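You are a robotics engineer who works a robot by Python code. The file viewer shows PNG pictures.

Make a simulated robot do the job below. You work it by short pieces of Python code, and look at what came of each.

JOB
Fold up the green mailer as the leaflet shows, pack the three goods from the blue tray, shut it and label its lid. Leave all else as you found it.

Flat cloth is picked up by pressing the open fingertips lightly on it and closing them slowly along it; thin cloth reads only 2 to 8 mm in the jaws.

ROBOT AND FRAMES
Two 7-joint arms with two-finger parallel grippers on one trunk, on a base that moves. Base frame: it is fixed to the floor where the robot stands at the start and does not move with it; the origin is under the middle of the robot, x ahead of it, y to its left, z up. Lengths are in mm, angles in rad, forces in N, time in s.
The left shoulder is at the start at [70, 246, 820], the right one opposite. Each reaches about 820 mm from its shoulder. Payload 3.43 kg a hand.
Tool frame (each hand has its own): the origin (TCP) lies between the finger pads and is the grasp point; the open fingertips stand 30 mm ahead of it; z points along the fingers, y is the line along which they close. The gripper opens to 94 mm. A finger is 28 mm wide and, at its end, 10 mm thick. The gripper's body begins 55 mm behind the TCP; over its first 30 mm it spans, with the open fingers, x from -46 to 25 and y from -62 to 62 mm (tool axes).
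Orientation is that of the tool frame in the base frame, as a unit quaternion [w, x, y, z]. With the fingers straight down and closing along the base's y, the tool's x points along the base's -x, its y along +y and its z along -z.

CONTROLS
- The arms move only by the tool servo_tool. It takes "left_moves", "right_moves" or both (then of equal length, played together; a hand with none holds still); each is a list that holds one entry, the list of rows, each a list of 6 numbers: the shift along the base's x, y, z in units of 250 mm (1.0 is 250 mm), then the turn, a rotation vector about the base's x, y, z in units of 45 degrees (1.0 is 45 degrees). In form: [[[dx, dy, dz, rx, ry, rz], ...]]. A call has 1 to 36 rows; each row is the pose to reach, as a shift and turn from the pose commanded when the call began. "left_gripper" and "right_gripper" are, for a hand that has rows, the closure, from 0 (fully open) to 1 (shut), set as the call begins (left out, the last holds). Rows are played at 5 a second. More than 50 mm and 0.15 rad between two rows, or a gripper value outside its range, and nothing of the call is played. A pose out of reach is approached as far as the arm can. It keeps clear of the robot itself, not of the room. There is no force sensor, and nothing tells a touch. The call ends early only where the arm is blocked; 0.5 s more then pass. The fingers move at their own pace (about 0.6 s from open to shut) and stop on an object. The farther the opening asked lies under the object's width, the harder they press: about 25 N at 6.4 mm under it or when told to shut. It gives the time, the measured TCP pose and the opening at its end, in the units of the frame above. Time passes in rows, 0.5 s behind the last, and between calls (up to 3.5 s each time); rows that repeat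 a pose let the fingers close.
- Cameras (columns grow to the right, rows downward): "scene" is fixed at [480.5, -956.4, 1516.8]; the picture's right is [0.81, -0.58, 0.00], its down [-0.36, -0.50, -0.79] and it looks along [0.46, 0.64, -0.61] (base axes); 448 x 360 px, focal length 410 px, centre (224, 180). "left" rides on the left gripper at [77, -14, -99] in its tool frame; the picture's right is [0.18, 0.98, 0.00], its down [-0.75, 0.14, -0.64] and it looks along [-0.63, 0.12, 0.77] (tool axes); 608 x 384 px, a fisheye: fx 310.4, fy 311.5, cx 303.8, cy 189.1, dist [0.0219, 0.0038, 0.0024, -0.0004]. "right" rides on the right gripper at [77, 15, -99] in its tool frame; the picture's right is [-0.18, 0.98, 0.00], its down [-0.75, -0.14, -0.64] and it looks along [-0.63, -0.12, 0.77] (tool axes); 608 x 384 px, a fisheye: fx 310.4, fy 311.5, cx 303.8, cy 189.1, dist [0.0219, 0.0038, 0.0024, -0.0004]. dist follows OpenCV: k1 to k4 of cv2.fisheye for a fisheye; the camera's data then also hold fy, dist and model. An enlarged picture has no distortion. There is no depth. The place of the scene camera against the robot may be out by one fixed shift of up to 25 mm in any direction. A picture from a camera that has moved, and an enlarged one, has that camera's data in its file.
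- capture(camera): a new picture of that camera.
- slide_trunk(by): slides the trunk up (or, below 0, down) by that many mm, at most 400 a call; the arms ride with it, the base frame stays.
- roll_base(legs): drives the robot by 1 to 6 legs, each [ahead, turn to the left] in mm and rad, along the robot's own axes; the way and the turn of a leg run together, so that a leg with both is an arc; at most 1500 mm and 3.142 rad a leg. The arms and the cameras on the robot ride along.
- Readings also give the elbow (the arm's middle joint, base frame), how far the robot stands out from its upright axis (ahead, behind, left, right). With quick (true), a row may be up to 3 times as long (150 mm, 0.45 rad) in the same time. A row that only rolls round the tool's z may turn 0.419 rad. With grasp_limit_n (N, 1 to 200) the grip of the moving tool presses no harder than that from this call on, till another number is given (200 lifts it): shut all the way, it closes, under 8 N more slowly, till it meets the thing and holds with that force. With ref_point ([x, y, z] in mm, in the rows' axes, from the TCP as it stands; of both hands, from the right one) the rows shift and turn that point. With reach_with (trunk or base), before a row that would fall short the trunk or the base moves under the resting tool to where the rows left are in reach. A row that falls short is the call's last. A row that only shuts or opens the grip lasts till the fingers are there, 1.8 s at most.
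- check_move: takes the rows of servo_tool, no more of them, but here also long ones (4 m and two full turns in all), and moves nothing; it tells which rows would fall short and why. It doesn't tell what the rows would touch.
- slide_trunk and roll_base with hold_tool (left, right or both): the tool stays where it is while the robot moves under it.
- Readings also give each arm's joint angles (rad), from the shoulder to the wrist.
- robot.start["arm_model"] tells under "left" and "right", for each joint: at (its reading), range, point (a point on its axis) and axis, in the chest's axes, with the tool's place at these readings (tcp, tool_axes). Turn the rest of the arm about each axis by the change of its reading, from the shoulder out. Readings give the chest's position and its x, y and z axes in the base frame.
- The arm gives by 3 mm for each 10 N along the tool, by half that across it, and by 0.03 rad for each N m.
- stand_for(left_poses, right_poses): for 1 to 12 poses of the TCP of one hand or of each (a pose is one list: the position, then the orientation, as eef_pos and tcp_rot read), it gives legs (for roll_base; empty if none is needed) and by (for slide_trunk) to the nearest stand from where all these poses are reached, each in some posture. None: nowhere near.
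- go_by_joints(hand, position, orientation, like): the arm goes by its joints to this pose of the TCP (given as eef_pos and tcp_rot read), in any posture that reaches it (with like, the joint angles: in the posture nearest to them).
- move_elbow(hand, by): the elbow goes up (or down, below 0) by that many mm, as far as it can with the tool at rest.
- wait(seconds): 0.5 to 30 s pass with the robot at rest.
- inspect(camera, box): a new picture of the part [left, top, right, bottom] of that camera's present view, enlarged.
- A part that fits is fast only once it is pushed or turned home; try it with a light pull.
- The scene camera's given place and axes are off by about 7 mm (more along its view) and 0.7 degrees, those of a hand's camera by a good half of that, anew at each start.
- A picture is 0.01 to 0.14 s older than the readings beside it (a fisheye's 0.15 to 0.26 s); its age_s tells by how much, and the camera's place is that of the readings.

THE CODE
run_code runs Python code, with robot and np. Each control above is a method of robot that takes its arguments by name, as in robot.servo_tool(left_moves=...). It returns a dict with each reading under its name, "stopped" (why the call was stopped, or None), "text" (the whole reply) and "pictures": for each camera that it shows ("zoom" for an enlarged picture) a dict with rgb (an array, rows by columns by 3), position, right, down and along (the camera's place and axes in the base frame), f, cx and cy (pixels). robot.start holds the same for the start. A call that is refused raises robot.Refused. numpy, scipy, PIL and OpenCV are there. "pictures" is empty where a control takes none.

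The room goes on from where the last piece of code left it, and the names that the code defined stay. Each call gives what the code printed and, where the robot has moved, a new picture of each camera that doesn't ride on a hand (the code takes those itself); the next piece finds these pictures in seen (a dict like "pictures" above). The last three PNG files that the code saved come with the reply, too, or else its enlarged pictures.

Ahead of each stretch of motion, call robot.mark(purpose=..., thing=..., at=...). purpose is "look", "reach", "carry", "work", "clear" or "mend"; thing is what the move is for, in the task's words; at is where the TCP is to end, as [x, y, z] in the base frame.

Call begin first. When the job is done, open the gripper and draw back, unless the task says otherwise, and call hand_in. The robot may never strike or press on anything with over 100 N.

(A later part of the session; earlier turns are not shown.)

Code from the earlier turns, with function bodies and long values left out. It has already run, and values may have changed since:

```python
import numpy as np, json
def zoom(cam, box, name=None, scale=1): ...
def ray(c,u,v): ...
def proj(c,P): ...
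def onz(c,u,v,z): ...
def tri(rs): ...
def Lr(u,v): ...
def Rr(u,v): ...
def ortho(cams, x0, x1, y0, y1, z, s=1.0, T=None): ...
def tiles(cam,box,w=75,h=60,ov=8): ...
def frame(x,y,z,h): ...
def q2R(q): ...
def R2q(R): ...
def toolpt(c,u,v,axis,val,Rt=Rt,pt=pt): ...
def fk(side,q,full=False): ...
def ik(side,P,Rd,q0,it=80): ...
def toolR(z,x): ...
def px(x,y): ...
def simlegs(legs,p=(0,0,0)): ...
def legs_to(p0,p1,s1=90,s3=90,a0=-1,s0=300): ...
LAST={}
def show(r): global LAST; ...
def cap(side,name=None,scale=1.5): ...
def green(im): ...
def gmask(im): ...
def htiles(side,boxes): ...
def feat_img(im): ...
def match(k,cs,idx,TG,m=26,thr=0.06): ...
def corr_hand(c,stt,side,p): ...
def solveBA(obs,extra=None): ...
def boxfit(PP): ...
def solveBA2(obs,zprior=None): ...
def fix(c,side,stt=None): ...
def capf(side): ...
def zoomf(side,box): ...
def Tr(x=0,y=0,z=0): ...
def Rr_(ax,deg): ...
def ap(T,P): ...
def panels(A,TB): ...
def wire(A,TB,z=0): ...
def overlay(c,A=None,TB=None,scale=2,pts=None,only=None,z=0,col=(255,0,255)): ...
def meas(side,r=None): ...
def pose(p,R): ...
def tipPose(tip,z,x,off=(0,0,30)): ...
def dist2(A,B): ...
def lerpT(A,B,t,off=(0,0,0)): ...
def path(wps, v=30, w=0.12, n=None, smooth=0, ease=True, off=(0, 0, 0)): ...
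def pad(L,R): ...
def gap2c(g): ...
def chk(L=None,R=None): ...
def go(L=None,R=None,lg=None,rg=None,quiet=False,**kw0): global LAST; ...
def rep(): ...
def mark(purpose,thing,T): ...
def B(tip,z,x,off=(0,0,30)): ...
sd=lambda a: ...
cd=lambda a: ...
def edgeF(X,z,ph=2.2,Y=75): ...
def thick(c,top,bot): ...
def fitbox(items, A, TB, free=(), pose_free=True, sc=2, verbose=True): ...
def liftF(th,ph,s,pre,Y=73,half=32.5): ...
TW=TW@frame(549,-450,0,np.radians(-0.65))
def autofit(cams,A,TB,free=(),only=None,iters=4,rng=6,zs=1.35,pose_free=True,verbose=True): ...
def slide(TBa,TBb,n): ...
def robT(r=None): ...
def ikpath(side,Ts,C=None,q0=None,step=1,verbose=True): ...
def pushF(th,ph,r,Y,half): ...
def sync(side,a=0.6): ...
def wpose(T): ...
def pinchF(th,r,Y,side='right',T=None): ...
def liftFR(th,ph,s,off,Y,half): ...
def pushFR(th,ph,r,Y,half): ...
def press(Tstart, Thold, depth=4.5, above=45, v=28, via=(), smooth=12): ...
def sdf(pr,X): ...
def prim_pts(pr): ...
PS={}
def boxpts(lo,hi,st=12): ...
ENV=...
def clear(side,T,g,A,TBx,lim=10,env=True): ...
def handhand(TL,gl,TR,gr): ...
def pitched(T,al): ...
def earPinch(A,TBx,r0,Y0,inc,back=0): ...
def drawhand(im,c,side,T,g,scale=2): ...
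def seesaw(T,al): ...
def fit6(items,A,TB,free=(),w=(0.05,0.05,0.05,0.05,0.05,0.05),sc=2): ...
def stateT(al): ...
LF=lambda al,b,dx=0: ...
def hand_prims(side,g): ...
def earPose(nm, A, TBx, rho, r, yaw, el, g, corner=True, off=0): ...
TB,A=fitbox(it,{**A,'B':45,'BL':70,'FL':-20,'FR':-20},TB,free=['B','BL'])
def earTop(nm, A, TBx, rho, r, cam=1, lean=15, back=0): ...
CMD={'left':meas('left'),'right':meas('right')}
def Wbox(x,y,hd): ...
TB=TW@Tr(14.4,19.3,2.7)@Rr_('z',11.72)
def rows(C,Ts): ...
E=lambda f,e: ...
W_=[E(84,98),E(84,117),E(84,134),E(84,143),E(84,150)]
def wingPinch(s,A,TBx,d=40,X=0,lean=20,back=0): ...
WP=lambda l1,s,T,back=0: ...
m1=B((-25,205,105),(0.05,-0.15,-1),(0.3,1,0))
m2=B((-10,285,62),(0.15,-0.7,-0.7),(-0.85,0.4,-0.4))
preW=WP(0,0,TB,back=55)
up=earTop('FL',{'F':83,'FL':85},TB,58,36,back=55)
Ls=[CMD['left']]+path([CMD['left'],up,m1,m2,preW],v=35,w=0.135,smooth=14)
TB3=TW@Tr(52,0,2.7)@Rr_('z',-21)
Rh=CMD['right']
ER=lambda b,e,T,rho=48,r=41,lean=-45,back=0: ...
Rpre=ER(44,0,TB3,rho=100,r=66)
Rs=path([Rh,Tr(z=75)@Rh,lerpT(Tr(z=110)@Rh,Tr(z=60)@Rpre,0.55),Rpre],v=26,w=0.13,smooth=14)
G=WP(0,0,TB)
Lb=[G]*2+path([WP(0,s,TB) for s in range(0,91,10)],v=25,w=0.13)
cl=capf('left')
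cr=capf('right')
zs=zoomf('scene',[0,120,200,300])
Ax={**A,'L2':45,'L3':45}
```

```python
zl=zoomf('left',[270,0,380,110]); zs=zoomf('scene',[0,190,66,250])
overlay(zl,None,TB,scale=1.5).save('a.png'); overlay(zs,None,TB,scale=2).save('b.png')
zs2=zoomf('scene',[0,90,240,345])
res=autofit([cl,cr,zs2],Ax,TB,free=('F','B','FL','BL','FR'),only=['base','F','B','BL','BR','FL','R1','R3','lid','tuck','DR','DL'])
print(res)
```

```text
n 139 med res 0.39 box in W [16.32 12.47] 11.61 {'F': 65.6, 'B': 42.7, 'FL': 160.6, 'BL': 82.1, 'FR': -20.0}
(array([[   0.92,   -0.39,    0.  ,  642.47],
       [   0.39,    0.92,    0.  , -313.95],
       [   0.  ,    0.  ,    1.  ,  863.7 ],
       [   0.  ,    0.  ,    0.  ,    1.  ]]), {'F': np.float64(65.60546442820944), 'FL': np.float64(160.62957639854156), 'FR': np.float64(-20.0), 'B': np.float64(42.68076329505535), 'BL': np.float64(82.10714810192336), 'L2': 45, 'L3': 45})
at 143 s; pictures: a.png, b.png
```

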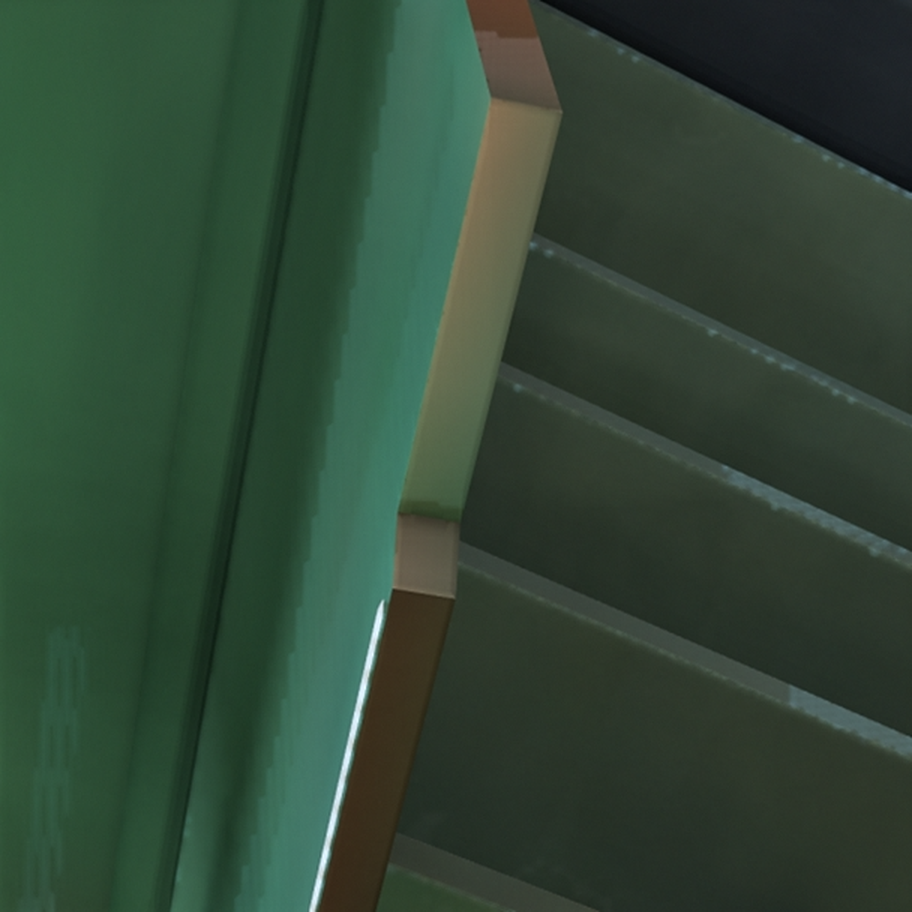

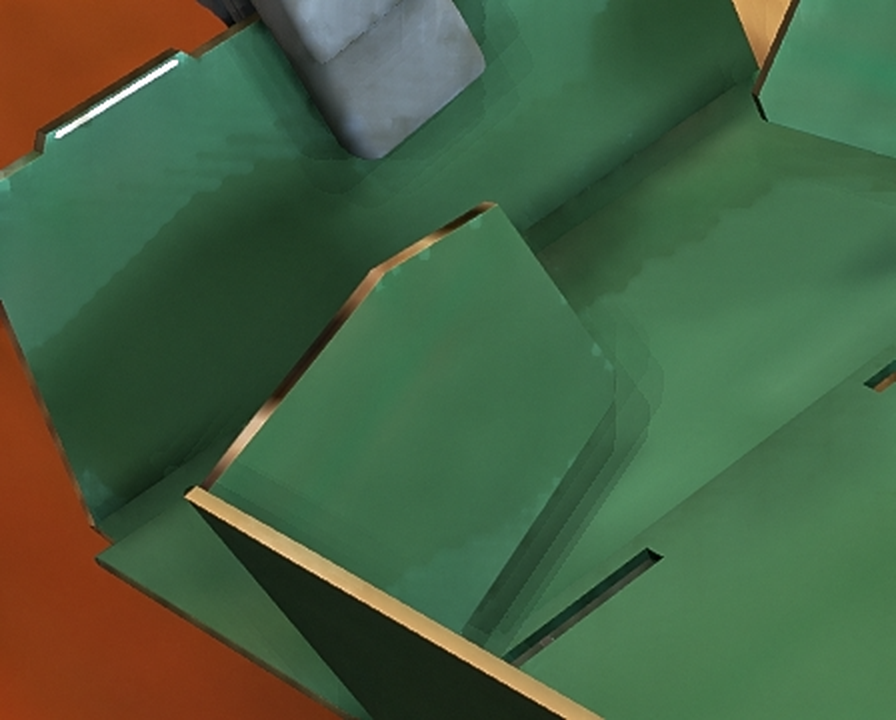

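```python
Lb=path([WP(0,s,TB) for s in (90,100,110,120,132)],v=25,w=0.13)
mark('work','left side wing of the green mailer',Lb[-1])
go(Lb,None)
cl=capf('left'); cr=capf('right'); zs2=zoomf('scene',[0,90,240,345]); zs=zoomf('scene',[0,190,66,250])
Ax={**A,'L2':45,'L3':87,'B':43}
T4,A4=autofit([cl,cr,zs2],Ax,res[0],free=('B',),only=['base','B','BR','R1','R3','lid','tuck','DR','DL'])
overlay(cl,Ax,T4).save('a.png'); overlay(zs2,Ax,T4,scale=2).save('b.png'); overlay(zs,None,T4,scale=2).save('c.png')
```

```text
left tip(box) [  6.85 171.63  36.57] err [0.86 0.29 0.91] deg [-0.18 -0.11  0.14] gap 6.5 q [ 2.35  0.    0.77  1.59 -0.33 -2.04  1.88]
  right tip(box) [  22.57 -278.09   42.52] err [ 1.26  0.23 -1.93] deg [-0.07 -0.31 -0.27] gap 26.3 q [ 1.76  0.74  1.02  0.73  0.63 -2.23 -0.11]
n 106 med res 0.43 box in W [17.41 13.38] 11.97 {'B': 42.8}
at 145 s; pictures: scene, a.png, b.png, c.png
```

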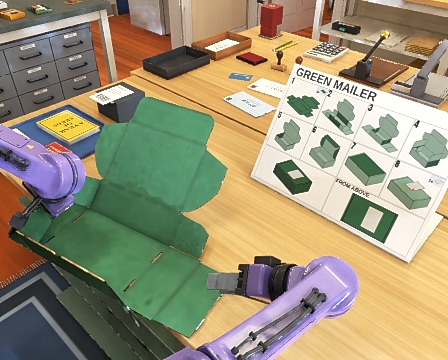

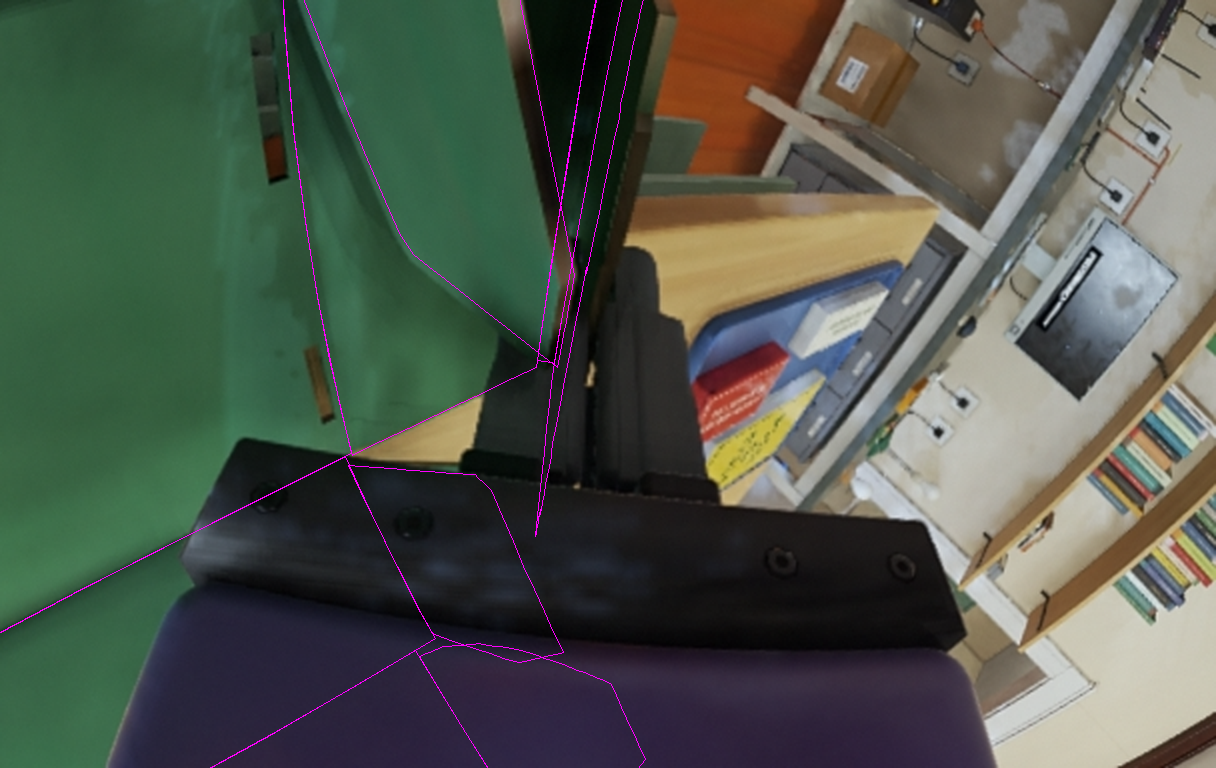

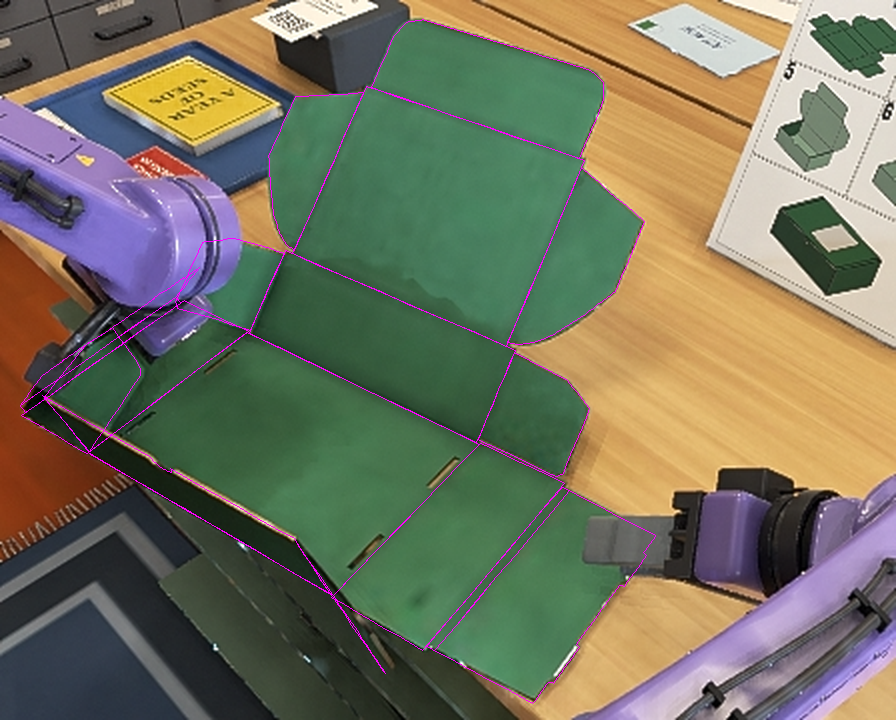

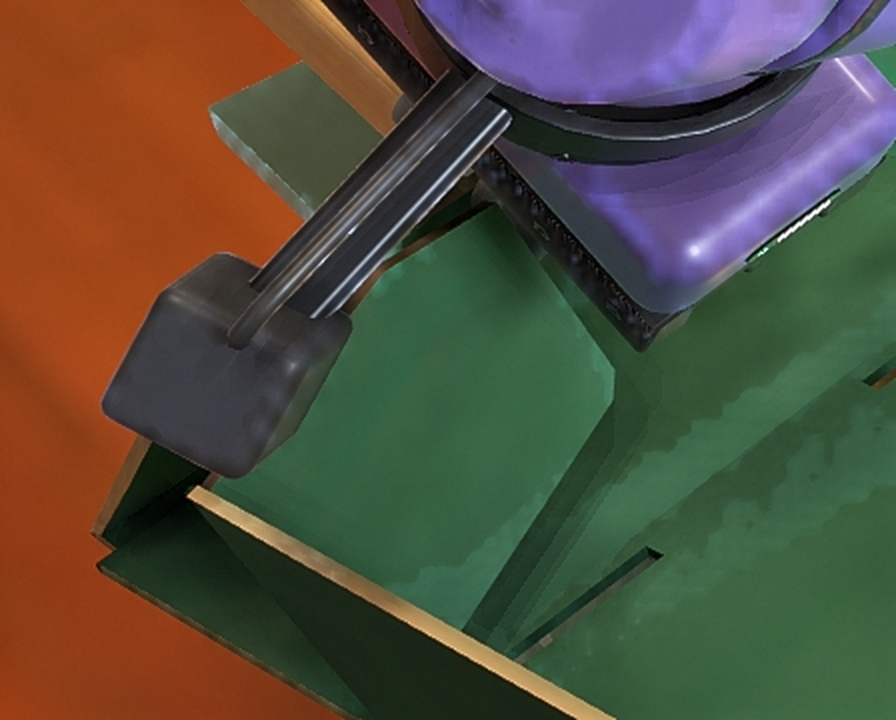

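```python
TB3n=TB3@Tr(0,1.5,0)@np.linalg.inv(T4)@TB
ts=np.linspace(0,1,11)
Wp=[Tr(z=-3*t**2)@WP(0,132-44*min(1,t*1.3),lerpT(TB,TB3n,t)) for t in ts]
Ls=path(Wp,v=16,w=0.09); print(len(Ls)); chk(Ls)
mark('carry','green mailer',Ls[-1])
go(Ls,None)
cl=capf('left'); cr=capf('right'); zs2=zoomf('scene',[0,90,260,345])
A.update(L1=1,L2=6,L3=81,B=43)
T4,A4=autofit([cl,cr,zs2],A,TB3,free=('B',),only=['base','B','BR','R1','R3','lid','tuck','DR','DL'])
overlay(cl,A,T4).save('a.png'); overlay(cr,A,T4).save('b.png'); overlay(zs2,A,T4,scale=2).save('c.png')
```

```text
15
check: every row is in reach
  left tip(box) [151.06 148.    40.72] err [-0.19 -0.02 -1.36] deg [-0.11 -0.07  0.17] gap 6.4 q [ 1.97  0.49  1.21  1.25 -0.68 -1.67  0.83]
  right tip(box) [  22.31 -278.2    42.52] err [ 1.    0.13 -1.93] deg [-0.07 -0.31 -0.27] gap 26.3 q [ 1.76  0.74  1.02  0.73  0.63 -2.23 -0.11]
n 94 med res 0.37 box in W [52.13  3.1 ] -21.25 {'B': 43.0}
at 149 s; pictures: scene, a.png, b.png, c.png
```

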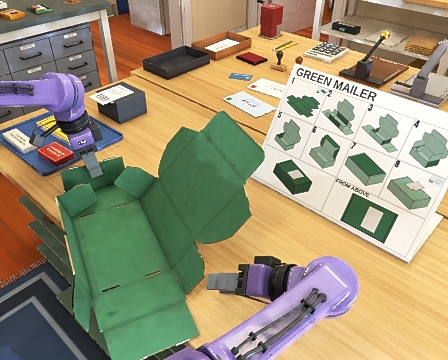

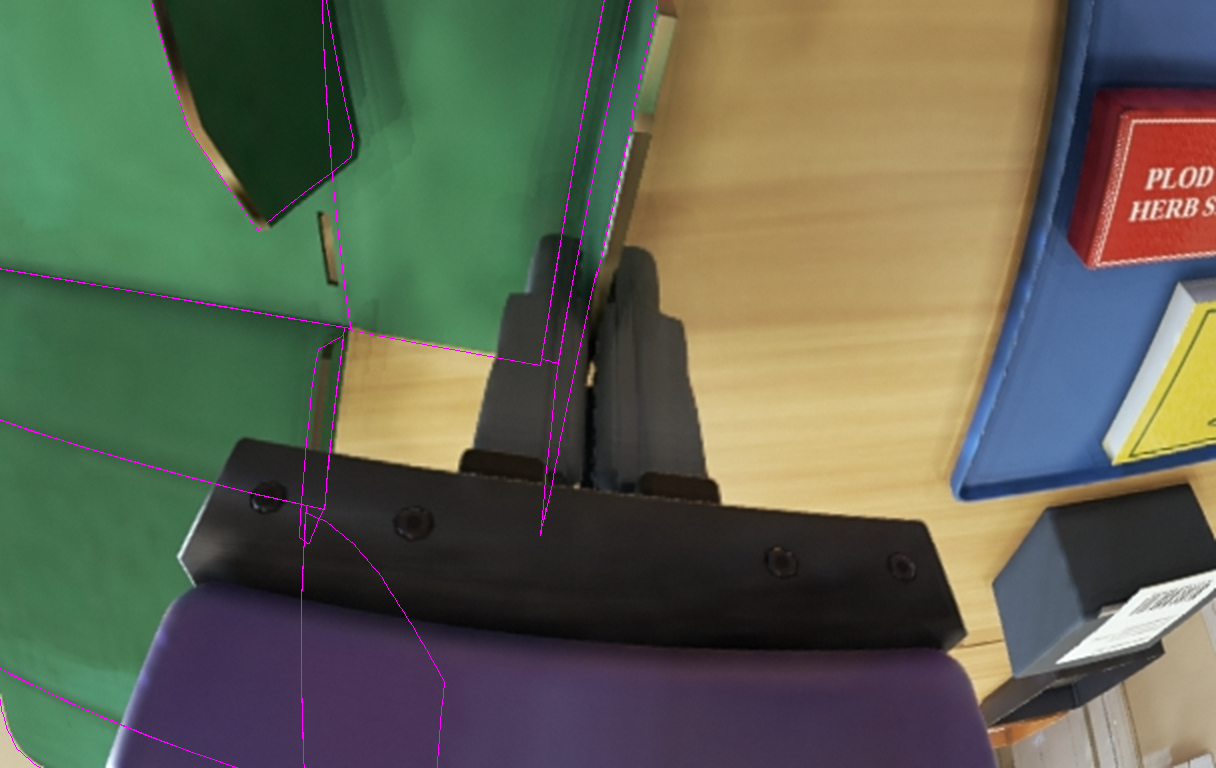

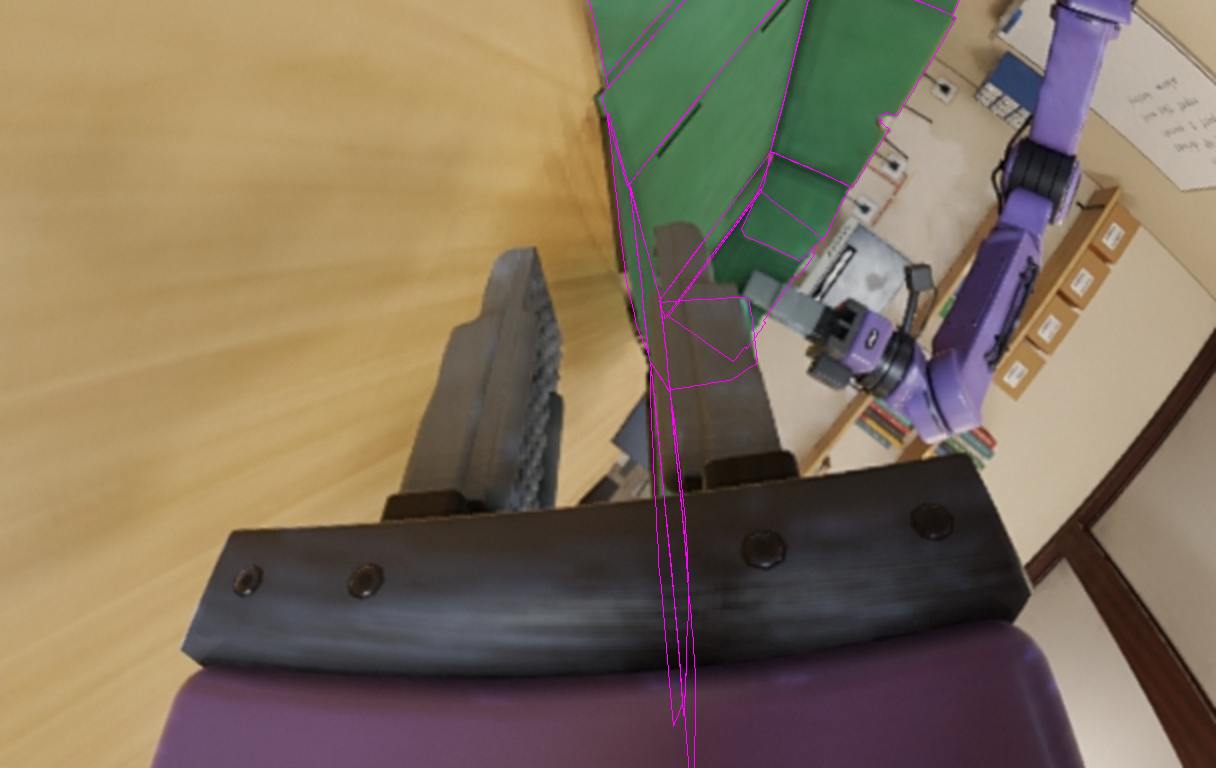

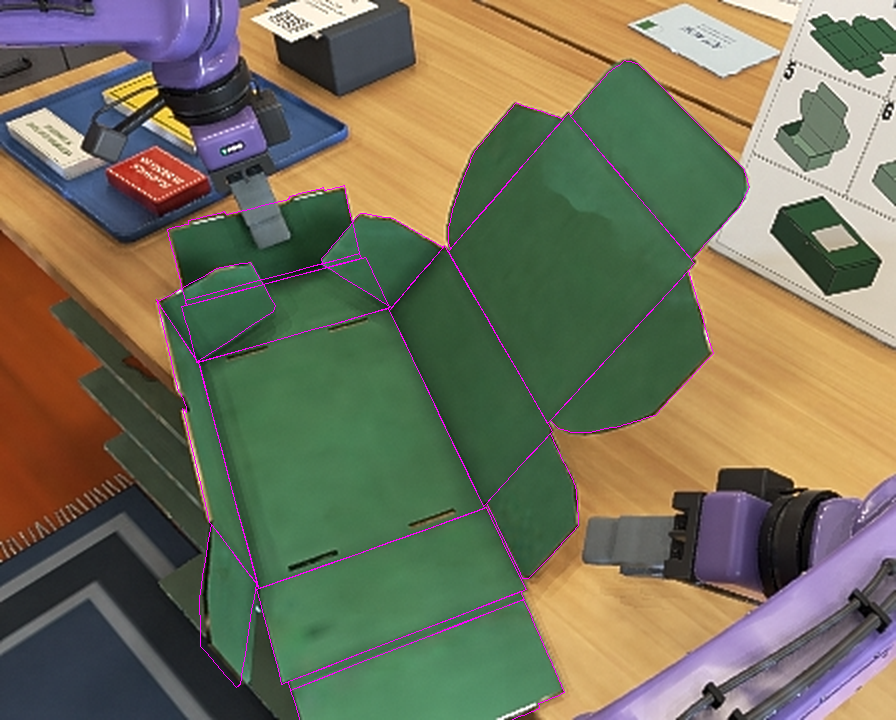

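```python
TB=T4@Tr(0,0.7,0); iTB=np.linalg.inv(TB); A.update(FR=-15)
seqB=[(43,0),(49,12),(57,32),(64,56),(69,80),(72,105),(75,128),(77,147)]
q=np.array(LAST['right_joint angles'])
for b,e in seqB:
    T=ER(b,e,TB); q,o=ikpath('right',[T],q0=q); print('   ',b,e,clear('right',T,6.4,{**A,'B':b,'BR':e},TB,lim=20),handhand(CMD['left'],7,T,7))
app=path([CMD['right'],ER(43,0,TB,back=38),ER(43,0,TB)],v=20)
print([clear('right',T,26,A,TB) for T in app])
chk(None,app+path([ER(b,e,TB) for b,e in seqB],v=30,w=0.2))
```

```text
right [ 1.84  0.79  0.98  1.01  0.48 -1.93 -0.22] err 0.0 0.0 mg 0.93 sv 0.22 wrist [ 630. -425.  -35.] elbow [ 301. -435.   35.]
    43 0 {'f+|BR': 2, 'f-|BR': 2, 'f-|table': 13, 'blk|DR': 19} 339
right [ 2.06  0.93  0.89  1.33  0.15 -1.57 -0.18] err 0.0 0.0 mg 0.91 sv 0.3 wrist [ 588. -404.    8.] elbow [ 263. -464.   66.]
    49 12 {'f+|BR': 2, 'f-|BR': 2} 331
right [ 2.31  1.05  0.82  1.7  -0.37 -1.23  0.22] err 0.0 0.0 mg 0.65 sv 0.35 wrist [ 524. -350.   56.] elbow [ 219. -486.   90.]
    57 32 {'f+|BR': 2, 'f-|BR': 2} 316
right [ 2.46  1.    0.82  1.97 -0.88 -1.15  0.98] err 0.0 0.0 mg 0.51 sv 0.37 wrist [ 470. -265.   84.] elbow [ 212. -477.  117.]
    64 56 {'f+|BR': 2, 'f-|BR': 2} 285
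right [ 2.46  0.76  0.87  2.01 -1.04 -1.34  1.7 ] err 0.0 0.0 mg 0.5 sv 0.41 wrist [ 451. -173.   89.] elbow [ 243. -428.  157.]
    69 80 {'f+|BR': 2, 'f-|BR': 2} 242
right [ 2.46  0.38  0.82  1.83 -0.84 -1.54  2.18] err 0.0 0.0 mg 0.5 sv 0.42 wrist [474. -88.  81.] elbow [ 276. -333.  196.]
    72 105 {'f+|BR': 2, 'f-|BR': 2} 168
right [ 2.45  0.01  0.65  1.52 -0.49 -1.68  2.42] err 0.0 0.0 mg 0.41 sv 0.37 wrist [521. -28.  64.] elbow [ 290. -230.  200.]
    75 128 {'f+|BR': 2, 'f-|BR': 2} 97
right [ 2.33 -0.24  0.45  1.18 -0.13 -1.91  2.59] err 0.0 0.0 mg 0.16 sv 0.29 wrist [575.  -1.  48.] elbow [ 306. -164.  165.]
    77 147 {'f+|B': 9, 'f+|BR': 2, 'f+|lid': 17, 'f-|BR': 2, 'body|lid': 5} 57
[{}, {}, {}, {'f-|table': 6}]
check: every row is in reach
at 149 s; pictures: scene
```

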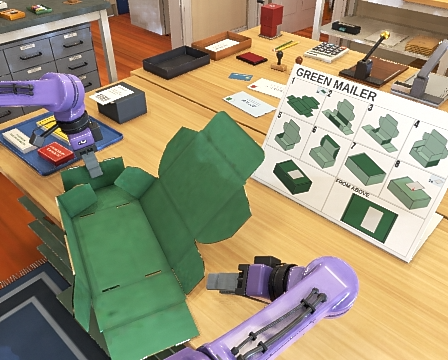

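```python
G=ER(43,0,TB)
mark('reach','back right ear of the green mailer',G)
go(None,path([CMD['right'],ER(43,0,TB,back=38),G],v=17),quiet=True)
go(None,[G],rg=0)
assert 5.5<LAST['right_finger_gap']<9
W_=[ER(b,e,TB) for b,e in seqB[:6]]
mark('work','back right ear of the green mailer',W_[-1])
go(None,path(W_,v=20,w=0.125))
cr=capf('right'); zs2=zoomf('scene',[0,70,260,345]); Ax={**A,'B':72,'BR':105}
overlay(cr,Ax,TB).save('b.png'); overlay(zs2,Ax,TB,scale=2).save('c.png')
```

```text
left tip(box) [  5.28 207.35  40.73] err [-0.11  0.19 -1.36] deg [-0.16 -0.25  0.16] gap 6.4 q [ 1.97  0.49  1.21  1.25 -0.68 -1.67  0.83]
  right tip(box) [ 109.8  -165.29   25.58] err [ 1.06  0.84 -1.08] deg [ 0.33 -0.3   0.05] gap 2.1 q [ 1.77  0.73  1.    0.89  0.53 -1.98 -0.22]
Traceback (most recent call last):
  File "code94", line 6, in <module>
    assert 5.5<LAST['right_finger_gap']<9
           ^^^^^^^^^^^^^^^^^^^^^^^^^^^^^^
AssertionError
at 151 s; pictures: scene
```

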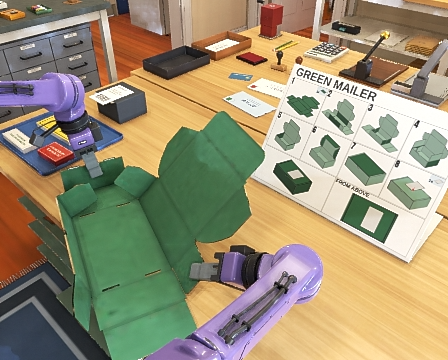

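```python
cr=capf('right'); zr=zoomf('right',[230,60,390,260]); zs=zoomf('scene',[170,235,245,300])
overlay(cr,A,TB).save('a.png'); overlay(zr,A,TB,scale=1).save('b.png'); overlay(zs,A,TB,scale=2).save('c.png')
```

```text
at 151 s; pictures: a.png, b.png, c.png
```

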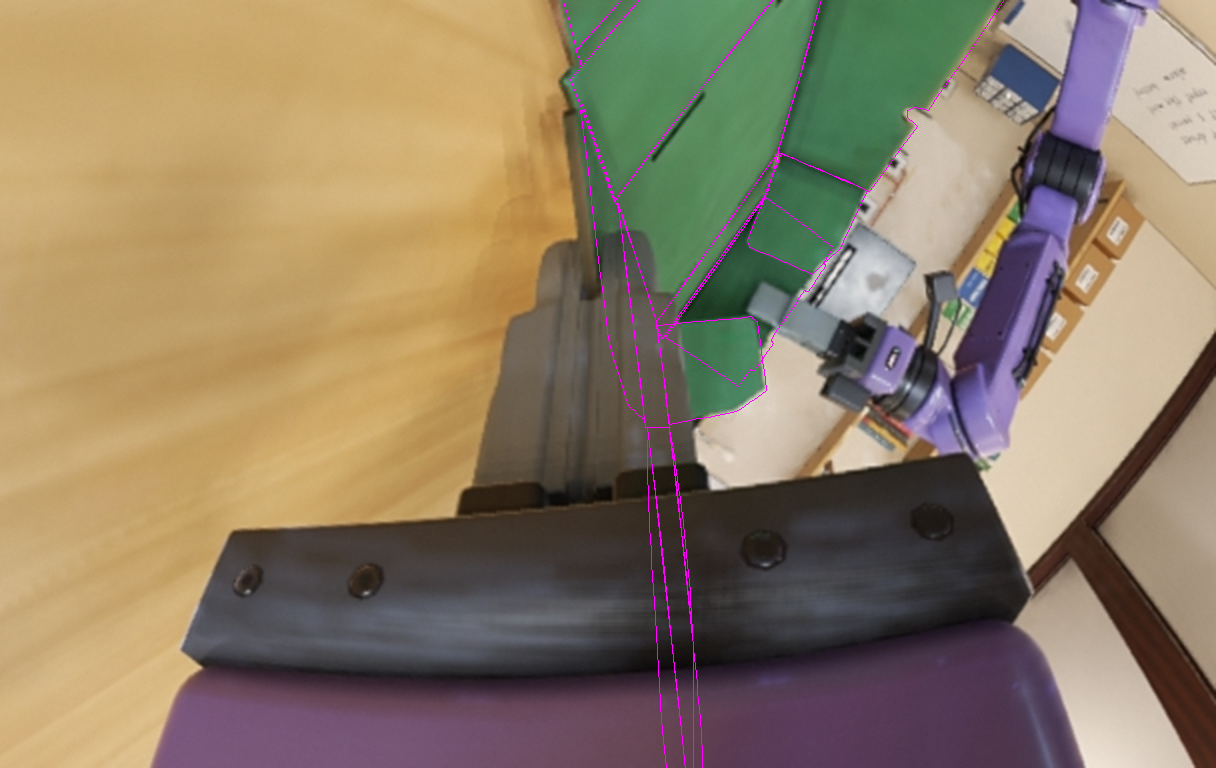

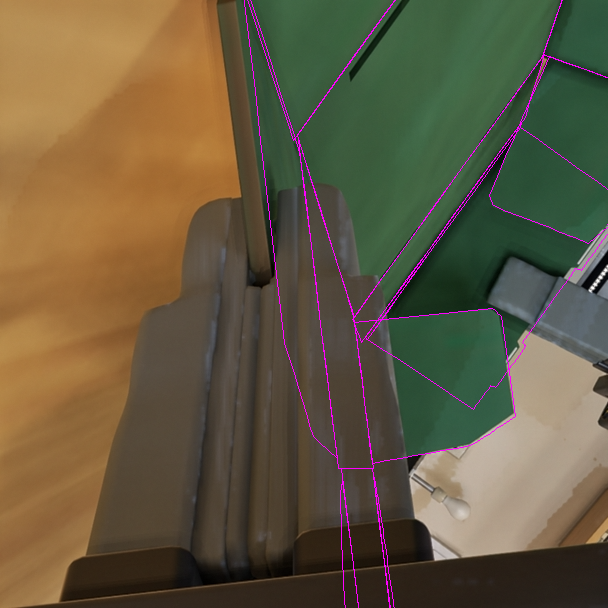

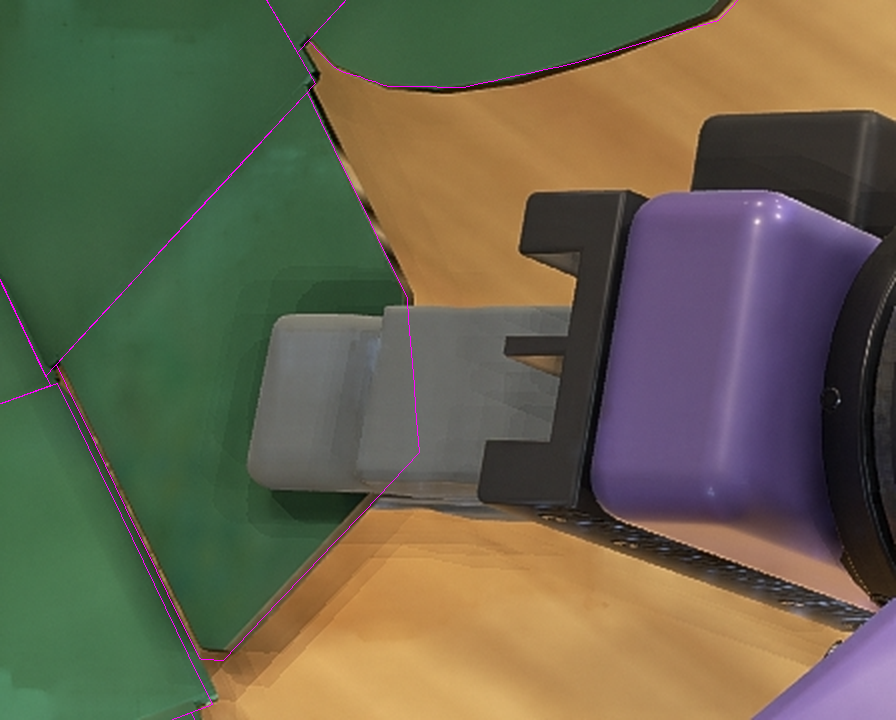

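```python
W_=[ER(b,e,TB) for b,e in seqB[:6]]
mark('work','back right ear of the green mailer',W_[-1])
go(None,path(W_,v=20,w=0.125))
cr=capf('right'); zs2=zoomf('scene',[0,70,260,345]); Ax={**A,'B':72,'BR':105}
overlay(cr,Ax,TB).save('b.png'); overlay(zs2,Ax,TB,scale=2).save('c.png')
```

```text
left tip(box) [  5.77 208.41  39.92] err [ 0.5   1.31 -2.16] deg [-0.29 -0.03  0.15] gap 6.5 q [ 1.97  0.48  1.21  1.24 -0.67 -1.68  0.83]
  right tip(box) [  48.4  -105.     52.98] err [0.91 0.65 0.92] deg [ 0.06 -0.39  0.45] gap 2.1 q [ 2.69  0.01  0.45  1.77 -0.54 -1.1   1.79]
at 155 s; pictures: scene, b.png, c.png
```

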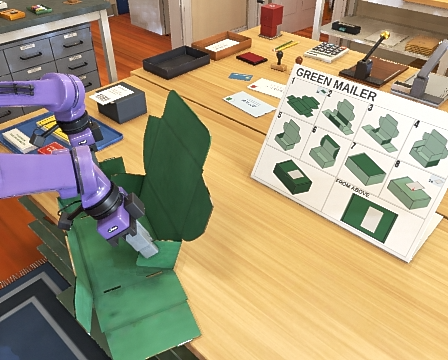

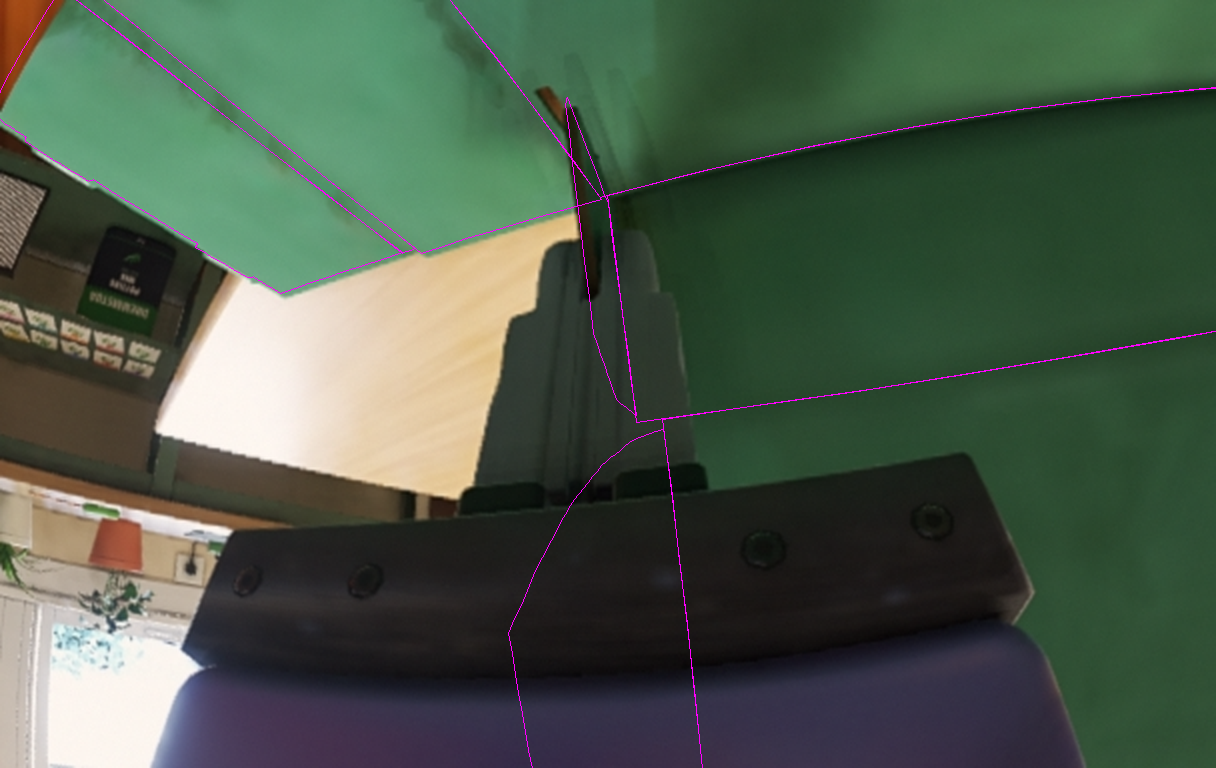

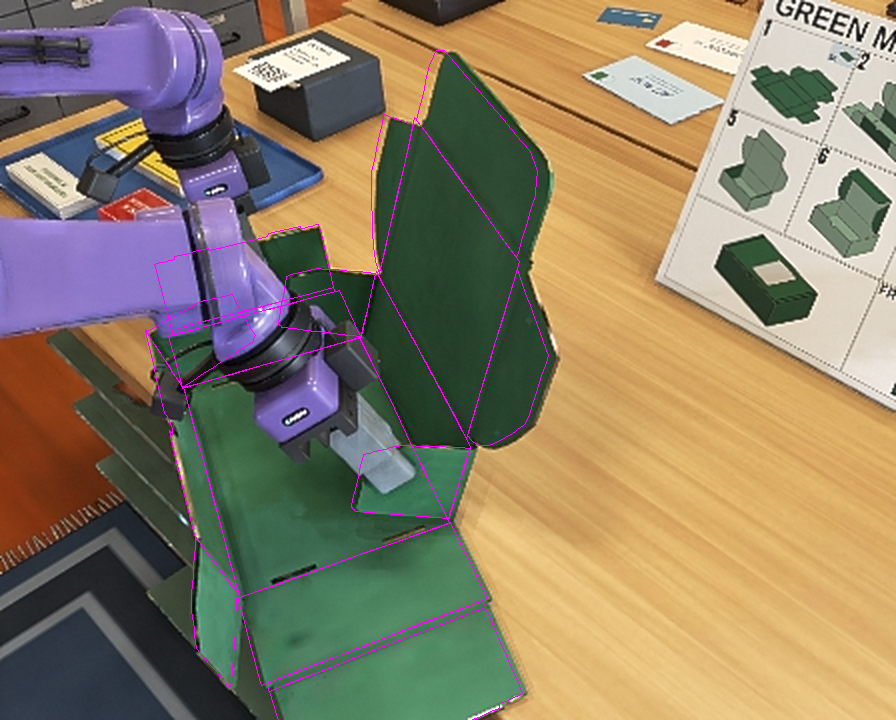

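```python
W_=[ER(b,e,TB) for b,e in [(72,105),(74,118),(75,130),(76,140),(76,149)]]
Rs=path(W_,v=20,w=0.125)
r=chk(None,Rs)
if 'every row' in r['text']:
    mark('work','back right ear of the green mailer',W_[-1])
    go(None,Rs)
    cr=capf('right'); zs2=zoomf('scene',[0,70,260,345]); Ax={**A,'B':76,'BR':149}
    overlay(cr,Ax,TB).save('b.png'); overlay(zs2,Ax,TB,scale=2).save('c.png')
```

```text
check: every row is in reach
  left tip(box) [  5.34 208.23  39.81] err [ 0.13  1.14 -2.26] deg [-0.3   0.08  0.15] gap 6.5 q [ 1.97  0.49  1.21  1.25 -0.67 -1.68  0.83]
  right tip(box) [ 65.68 -76.47  44.86] err [0.92 0.79 0.26] deg [-0.58 -0.03  0.35] gap 2.1 q [ 2.24 -0.32  0.34  1.03 -0.01 -1.96  2.54]
at 157 s; pictures: scene, b.png, c.png
```

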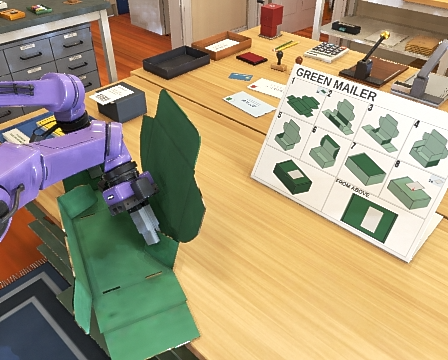

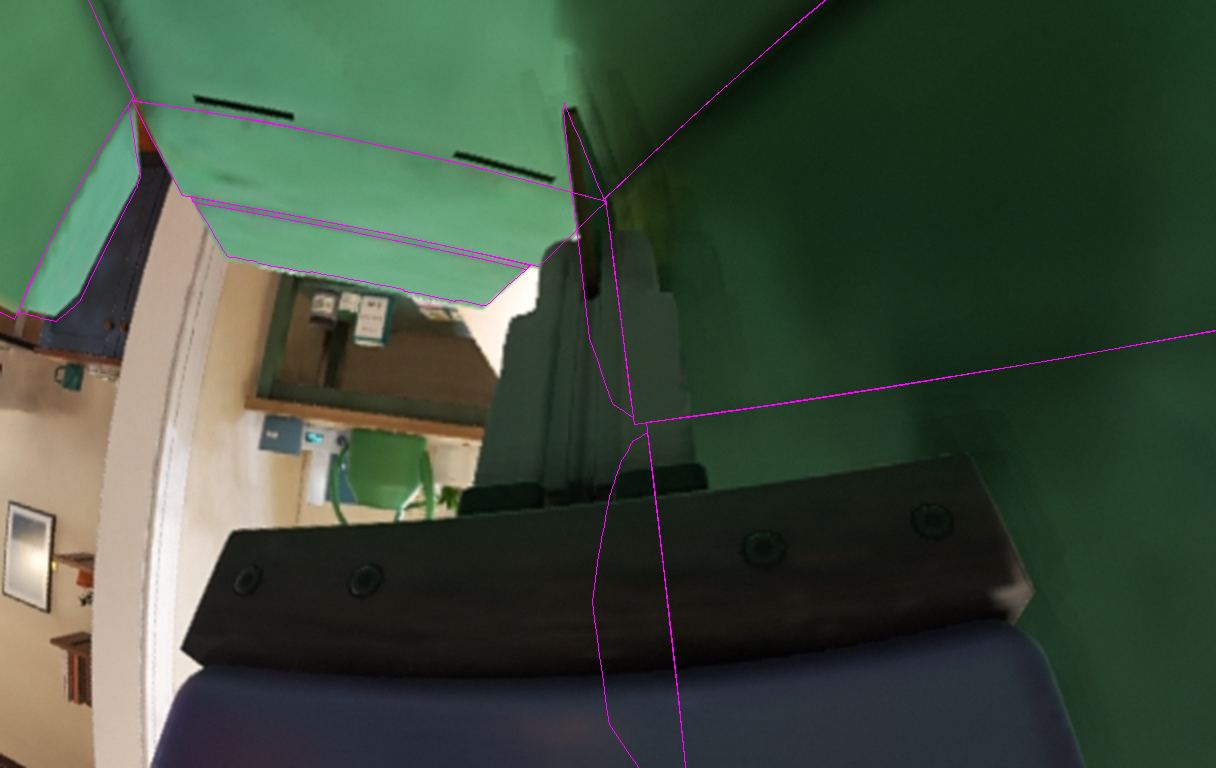

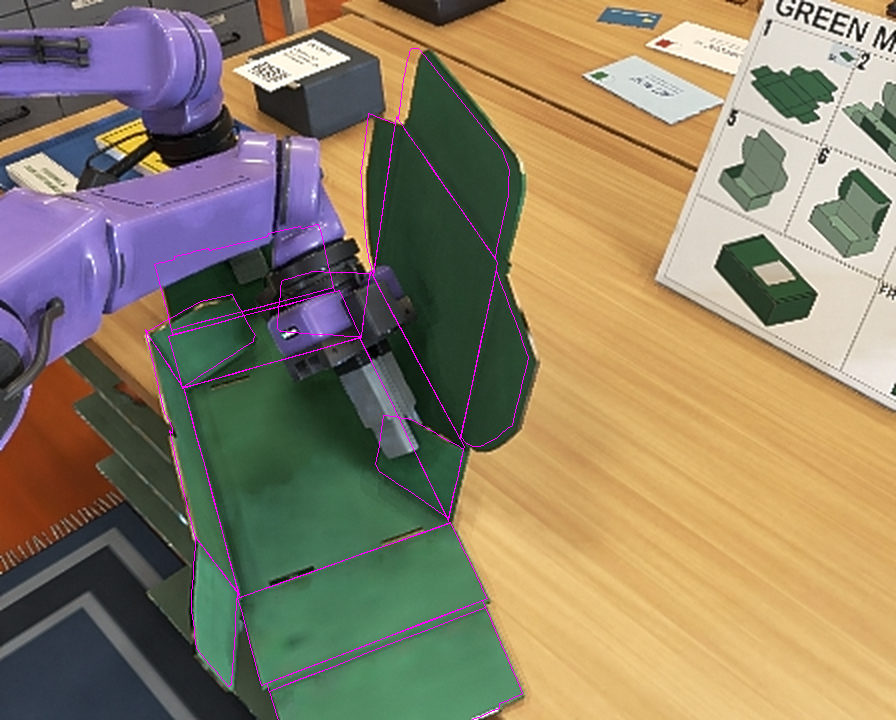

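```python
A.update(BR=75)
EF=lambda f,e,back=0:earTop('FR',{'F':f,'FR':e},TB,58,36,back=back)
retB=[ER(b,e,TB) for b,e in [(76,149),(71,132),(64,114),(56,97),(49,82)]]
upB=ER(49,82,TB,back=45)
preF=EF(78,-15,back=54)
mid=Tr(z=22)@lerpT(upB,preF,0.5)
Rs2=path([retB[-1],upB,mid,preF],v=30,w=0.135,smooth=12)
q,o=ikpath('right',retB+Rs2[::3]+[preF])
print([clear('right',T,36,A,TB) for T in Rs2])
seqFR=[(78,-15),(80,0),(82,18),(83,38),(84,58),(84,78),(84,98),(84,117),(84,134),(84,150)]
for f,e in seqFR:
    T=EF(f,e); q,o=ikpath('right',[T],q0=q); print('   ',f,e,clear('right',T,6.4,{**A,'F':f,'FR':e},TB,lim=15),handhand(CMD['left'],7,T,7))
chk(None,path(retB,w=0.3)+Rs2[::2]+path([preF]+[EF(f,e) for f,e in seqFR],w=0.3))
```

```text
right [ 2.32 -0.28  0.4   1.12 -0.04 -1.95  2.58] err 0.0 0.0 mg 0.13 sv 0.27 wrist [584.  -1.  50.] elbow [ 307. -156.  159.]
right [ 2.44 -0.09  0.56  1.39 -0.3  -1.72  2.33] err 0.0 0.0 mg 0.31 sv 0.34 wrist [547. -27.  70.] elbow [ 291. -205.  195.]
right [ 2.48  0.18  0.68  1.57 -0.49 -1.6   2.06] err 0.0 0.0 mg 0.49 sv 0.38 wrist [526. -76.  93.] elbow [ 283. -279.  205.]
right [ 2.42  0.46  0.82  1.64 -0.57 -1.58  1.77] err 0.0 0.0 mg 0.55 sv 0.39 wrist [ 527. -139.  111.] elbow [ 280. -355.  181.]
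right [ 2.31  0.67  0.95  1.62 -0.56 -1.6   1.49] err 0.0 0.0 mg 0.66 sv 0.39 wrist [ 540. -201.  116.] elbow [ 276. -407.  143.]
right [ 2.31  0.68  1.    1.6  -0.53 -1.67  1.52] err 0.0 0.0 mg 0.65 sv 0.39 wrist [ 538. -202.  135.] elbow [ 274. -409.  143.]
right [ 2.36  0.69  1.06  1.66 -0.44 -1.85  1.46] err 0.0 0.0 mg 0.61 sv 0.4 wrist [ 513. -185.  165.] elbow [ 265. -411.  152.]
right [ 2.4   0.7   1.12  1.81 -0.36 -2.    1.33] err 0.0 0.0 mg 0.57 sv 0.43 wrist [ 469. -151.  171.] elbow [ 257. -412.  160.]
right [ 2.41  0.7   1.16  1.99 -0.34 -2.06  1.19] err 0.0 0.0 mg 0.52 sv 0.46 wrist [ 419. -118.  151.] elbow [ 256. -411.  163.]
right [ 2.41  0.67  1.2   2.13 -0.34 -2.08  1.08] err 0.0 0.0 mg 0.39 sv 0.48 wrist [375. -92. 133.] elbow [ 257. -405.  167.]
right [ 2.42  0.67  1.19  2.13 -0.34 -2.07  1.07] err 0.0 0.0 mg 0.39 sv 0.48 wrist [375. -92. 133.] elbow [ 256. -404.  169.]
[{'f-|BR': 7}, {}, {}, {}, {}, {}, {}, {}, {}, {}, {}, {}, {}]
right [ 2.32  0.73  1.14  2.21 -0.53 -1.97  1.05] err 0.0 0.0 mg 0.3 sv 0.49 wrist [ 376. -107.   81.] elbow [ 266. -418.  144.]
    78 -15 {'f+|FR': 2, 'f-|FR': 2} 237
right [ 2.31  0.73  1.14  2.19 -0.55 -2.01  0.79] err 0.0 0.0 mg 0.32 sv 0.49 wrist [ 384. -111.   82.] elbow [ 267. -420.  140.]
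    80 0 {'f+|FR': 2, 'f-|FR': 2} 234
right [ 2.29  0.74  1.15  2.17 -0.61 -2.02  0.46] err 0.0 0.0 mg 0.35 sv 0.48 wrist [ 392. -114.   84.] elbow [ 269. -422.  136.]
    82 18 {'f+|FR': 2, 'f-|FR': 2} 231
right [ 2.25  0.75  1.18  2.15 -0.71 -2.    0.09] err 0.0 0.0 mg 0.36 sv 0.48 wrist [ 397. -115.   84.] elbow [ 272. -424.  129.]
    83 38 {'f+|FR': 2, 'f-|FR': 2} 230
right [ 2.21  0.76  1.22  2.14 -0.81 -1.95 -0.29] err 0.0 0.0 mg 0.38 sv 0.47 wrist [ 401. -117.   85.] elbow [ 275. -426.  121.]
    84 58 {'f+|FR': 2, 'f-|FR': 2} 229
right [ 2.17  0.77  1.26  2.14 -0.91 -1.88 -0.66] err 0.0 0.0 mg 0.38 sv 0.47 wrist [ 401. -116.   85.] elbow [ 279. -428.  113.]
    84 78 {'f+|FR': 2, 'f-|FR': 2} 227
right [ 2.12  0.78  1.31  2.14 -0.98 -1.79 -1.03] err 0.0 0.0 mg 0.38 sv 0.46 wrist [ 402. -116.   85.] elbow [ 282. -429.  104.]
    84 98 {'f+|FR': 2, 'f-|FR': 2} 217
right [ 2.08  0.79  1.35  2.14 -1.02 -1.72 -1.39] err 0.0 0.0 mg 0.38 sv 0.46 wrist [ 402. -116.   85.] elbow [ 285. -430.   96.]
    84 117 {'f+|FR': 2, 'f-|FR': 2} 205
right [ 2.04  0.79  1.39  2.13 -1.03 -1.66 -1.7 ] err 0.0 0.0 mg 0.38 sv 0.46 wrist [ 402. -115.   85.] elbow [ 288. -431.   89.]
    84 134 {'f+|FR': 2, 'f-|FR': 2, 'f-|F': 10} 196
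right [ 1.99  0.79  1.43  2.14 -1.01 -1.63 -1.99] err 0.0 0.0 mg 0.38 sv 0.46 wrist [ 401. -115.   85.] elbow [ 291. -432.   81.]
    84 150 {'f+|FR': 2, 'f-|F': 0, 'f-|FR': 2} 173
check: every row is in reach
at 157 s; pictures: scene
```

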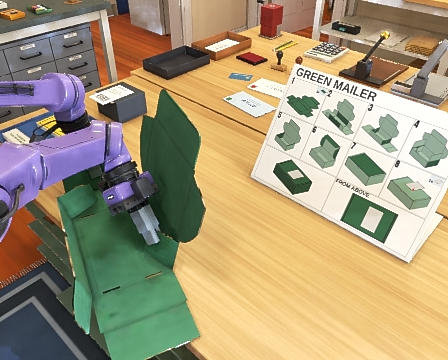

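```python
go(None,path(retB,v=25,w=0.135),quiet=True)
mark('reach','front right ear of the green mailer',preF)
go(None,[CMD['right']]+Rs2,rg=36)
cr=capf('right'); zs2=zoomf('scene',[0,70,260,345])
overlay(cr,A,TB).save('b.png'); overlay(zs2,A,TB,scale=2).save('c.png')
```

```text
left tip(box) [  5.51 208.15  39.92] err [ 0.25  1.06 -2.16] deg [-0.28 -0.04 -0.09] gap 6.5 q [ 1.97  0.49  1.21  1.25 -0.68 -1.67  0.82]
  right tip(box) [-105.37 -159.24   82.64] err [2.73 1.44 0.12] deg [ 0.07 -0.12  0.14] gap 36.5 q [ 2.55  0.57  0.99  2.08 -0.37 -1.87  0.86]
at 164 s; pictures: scene, b.png, c.png
```

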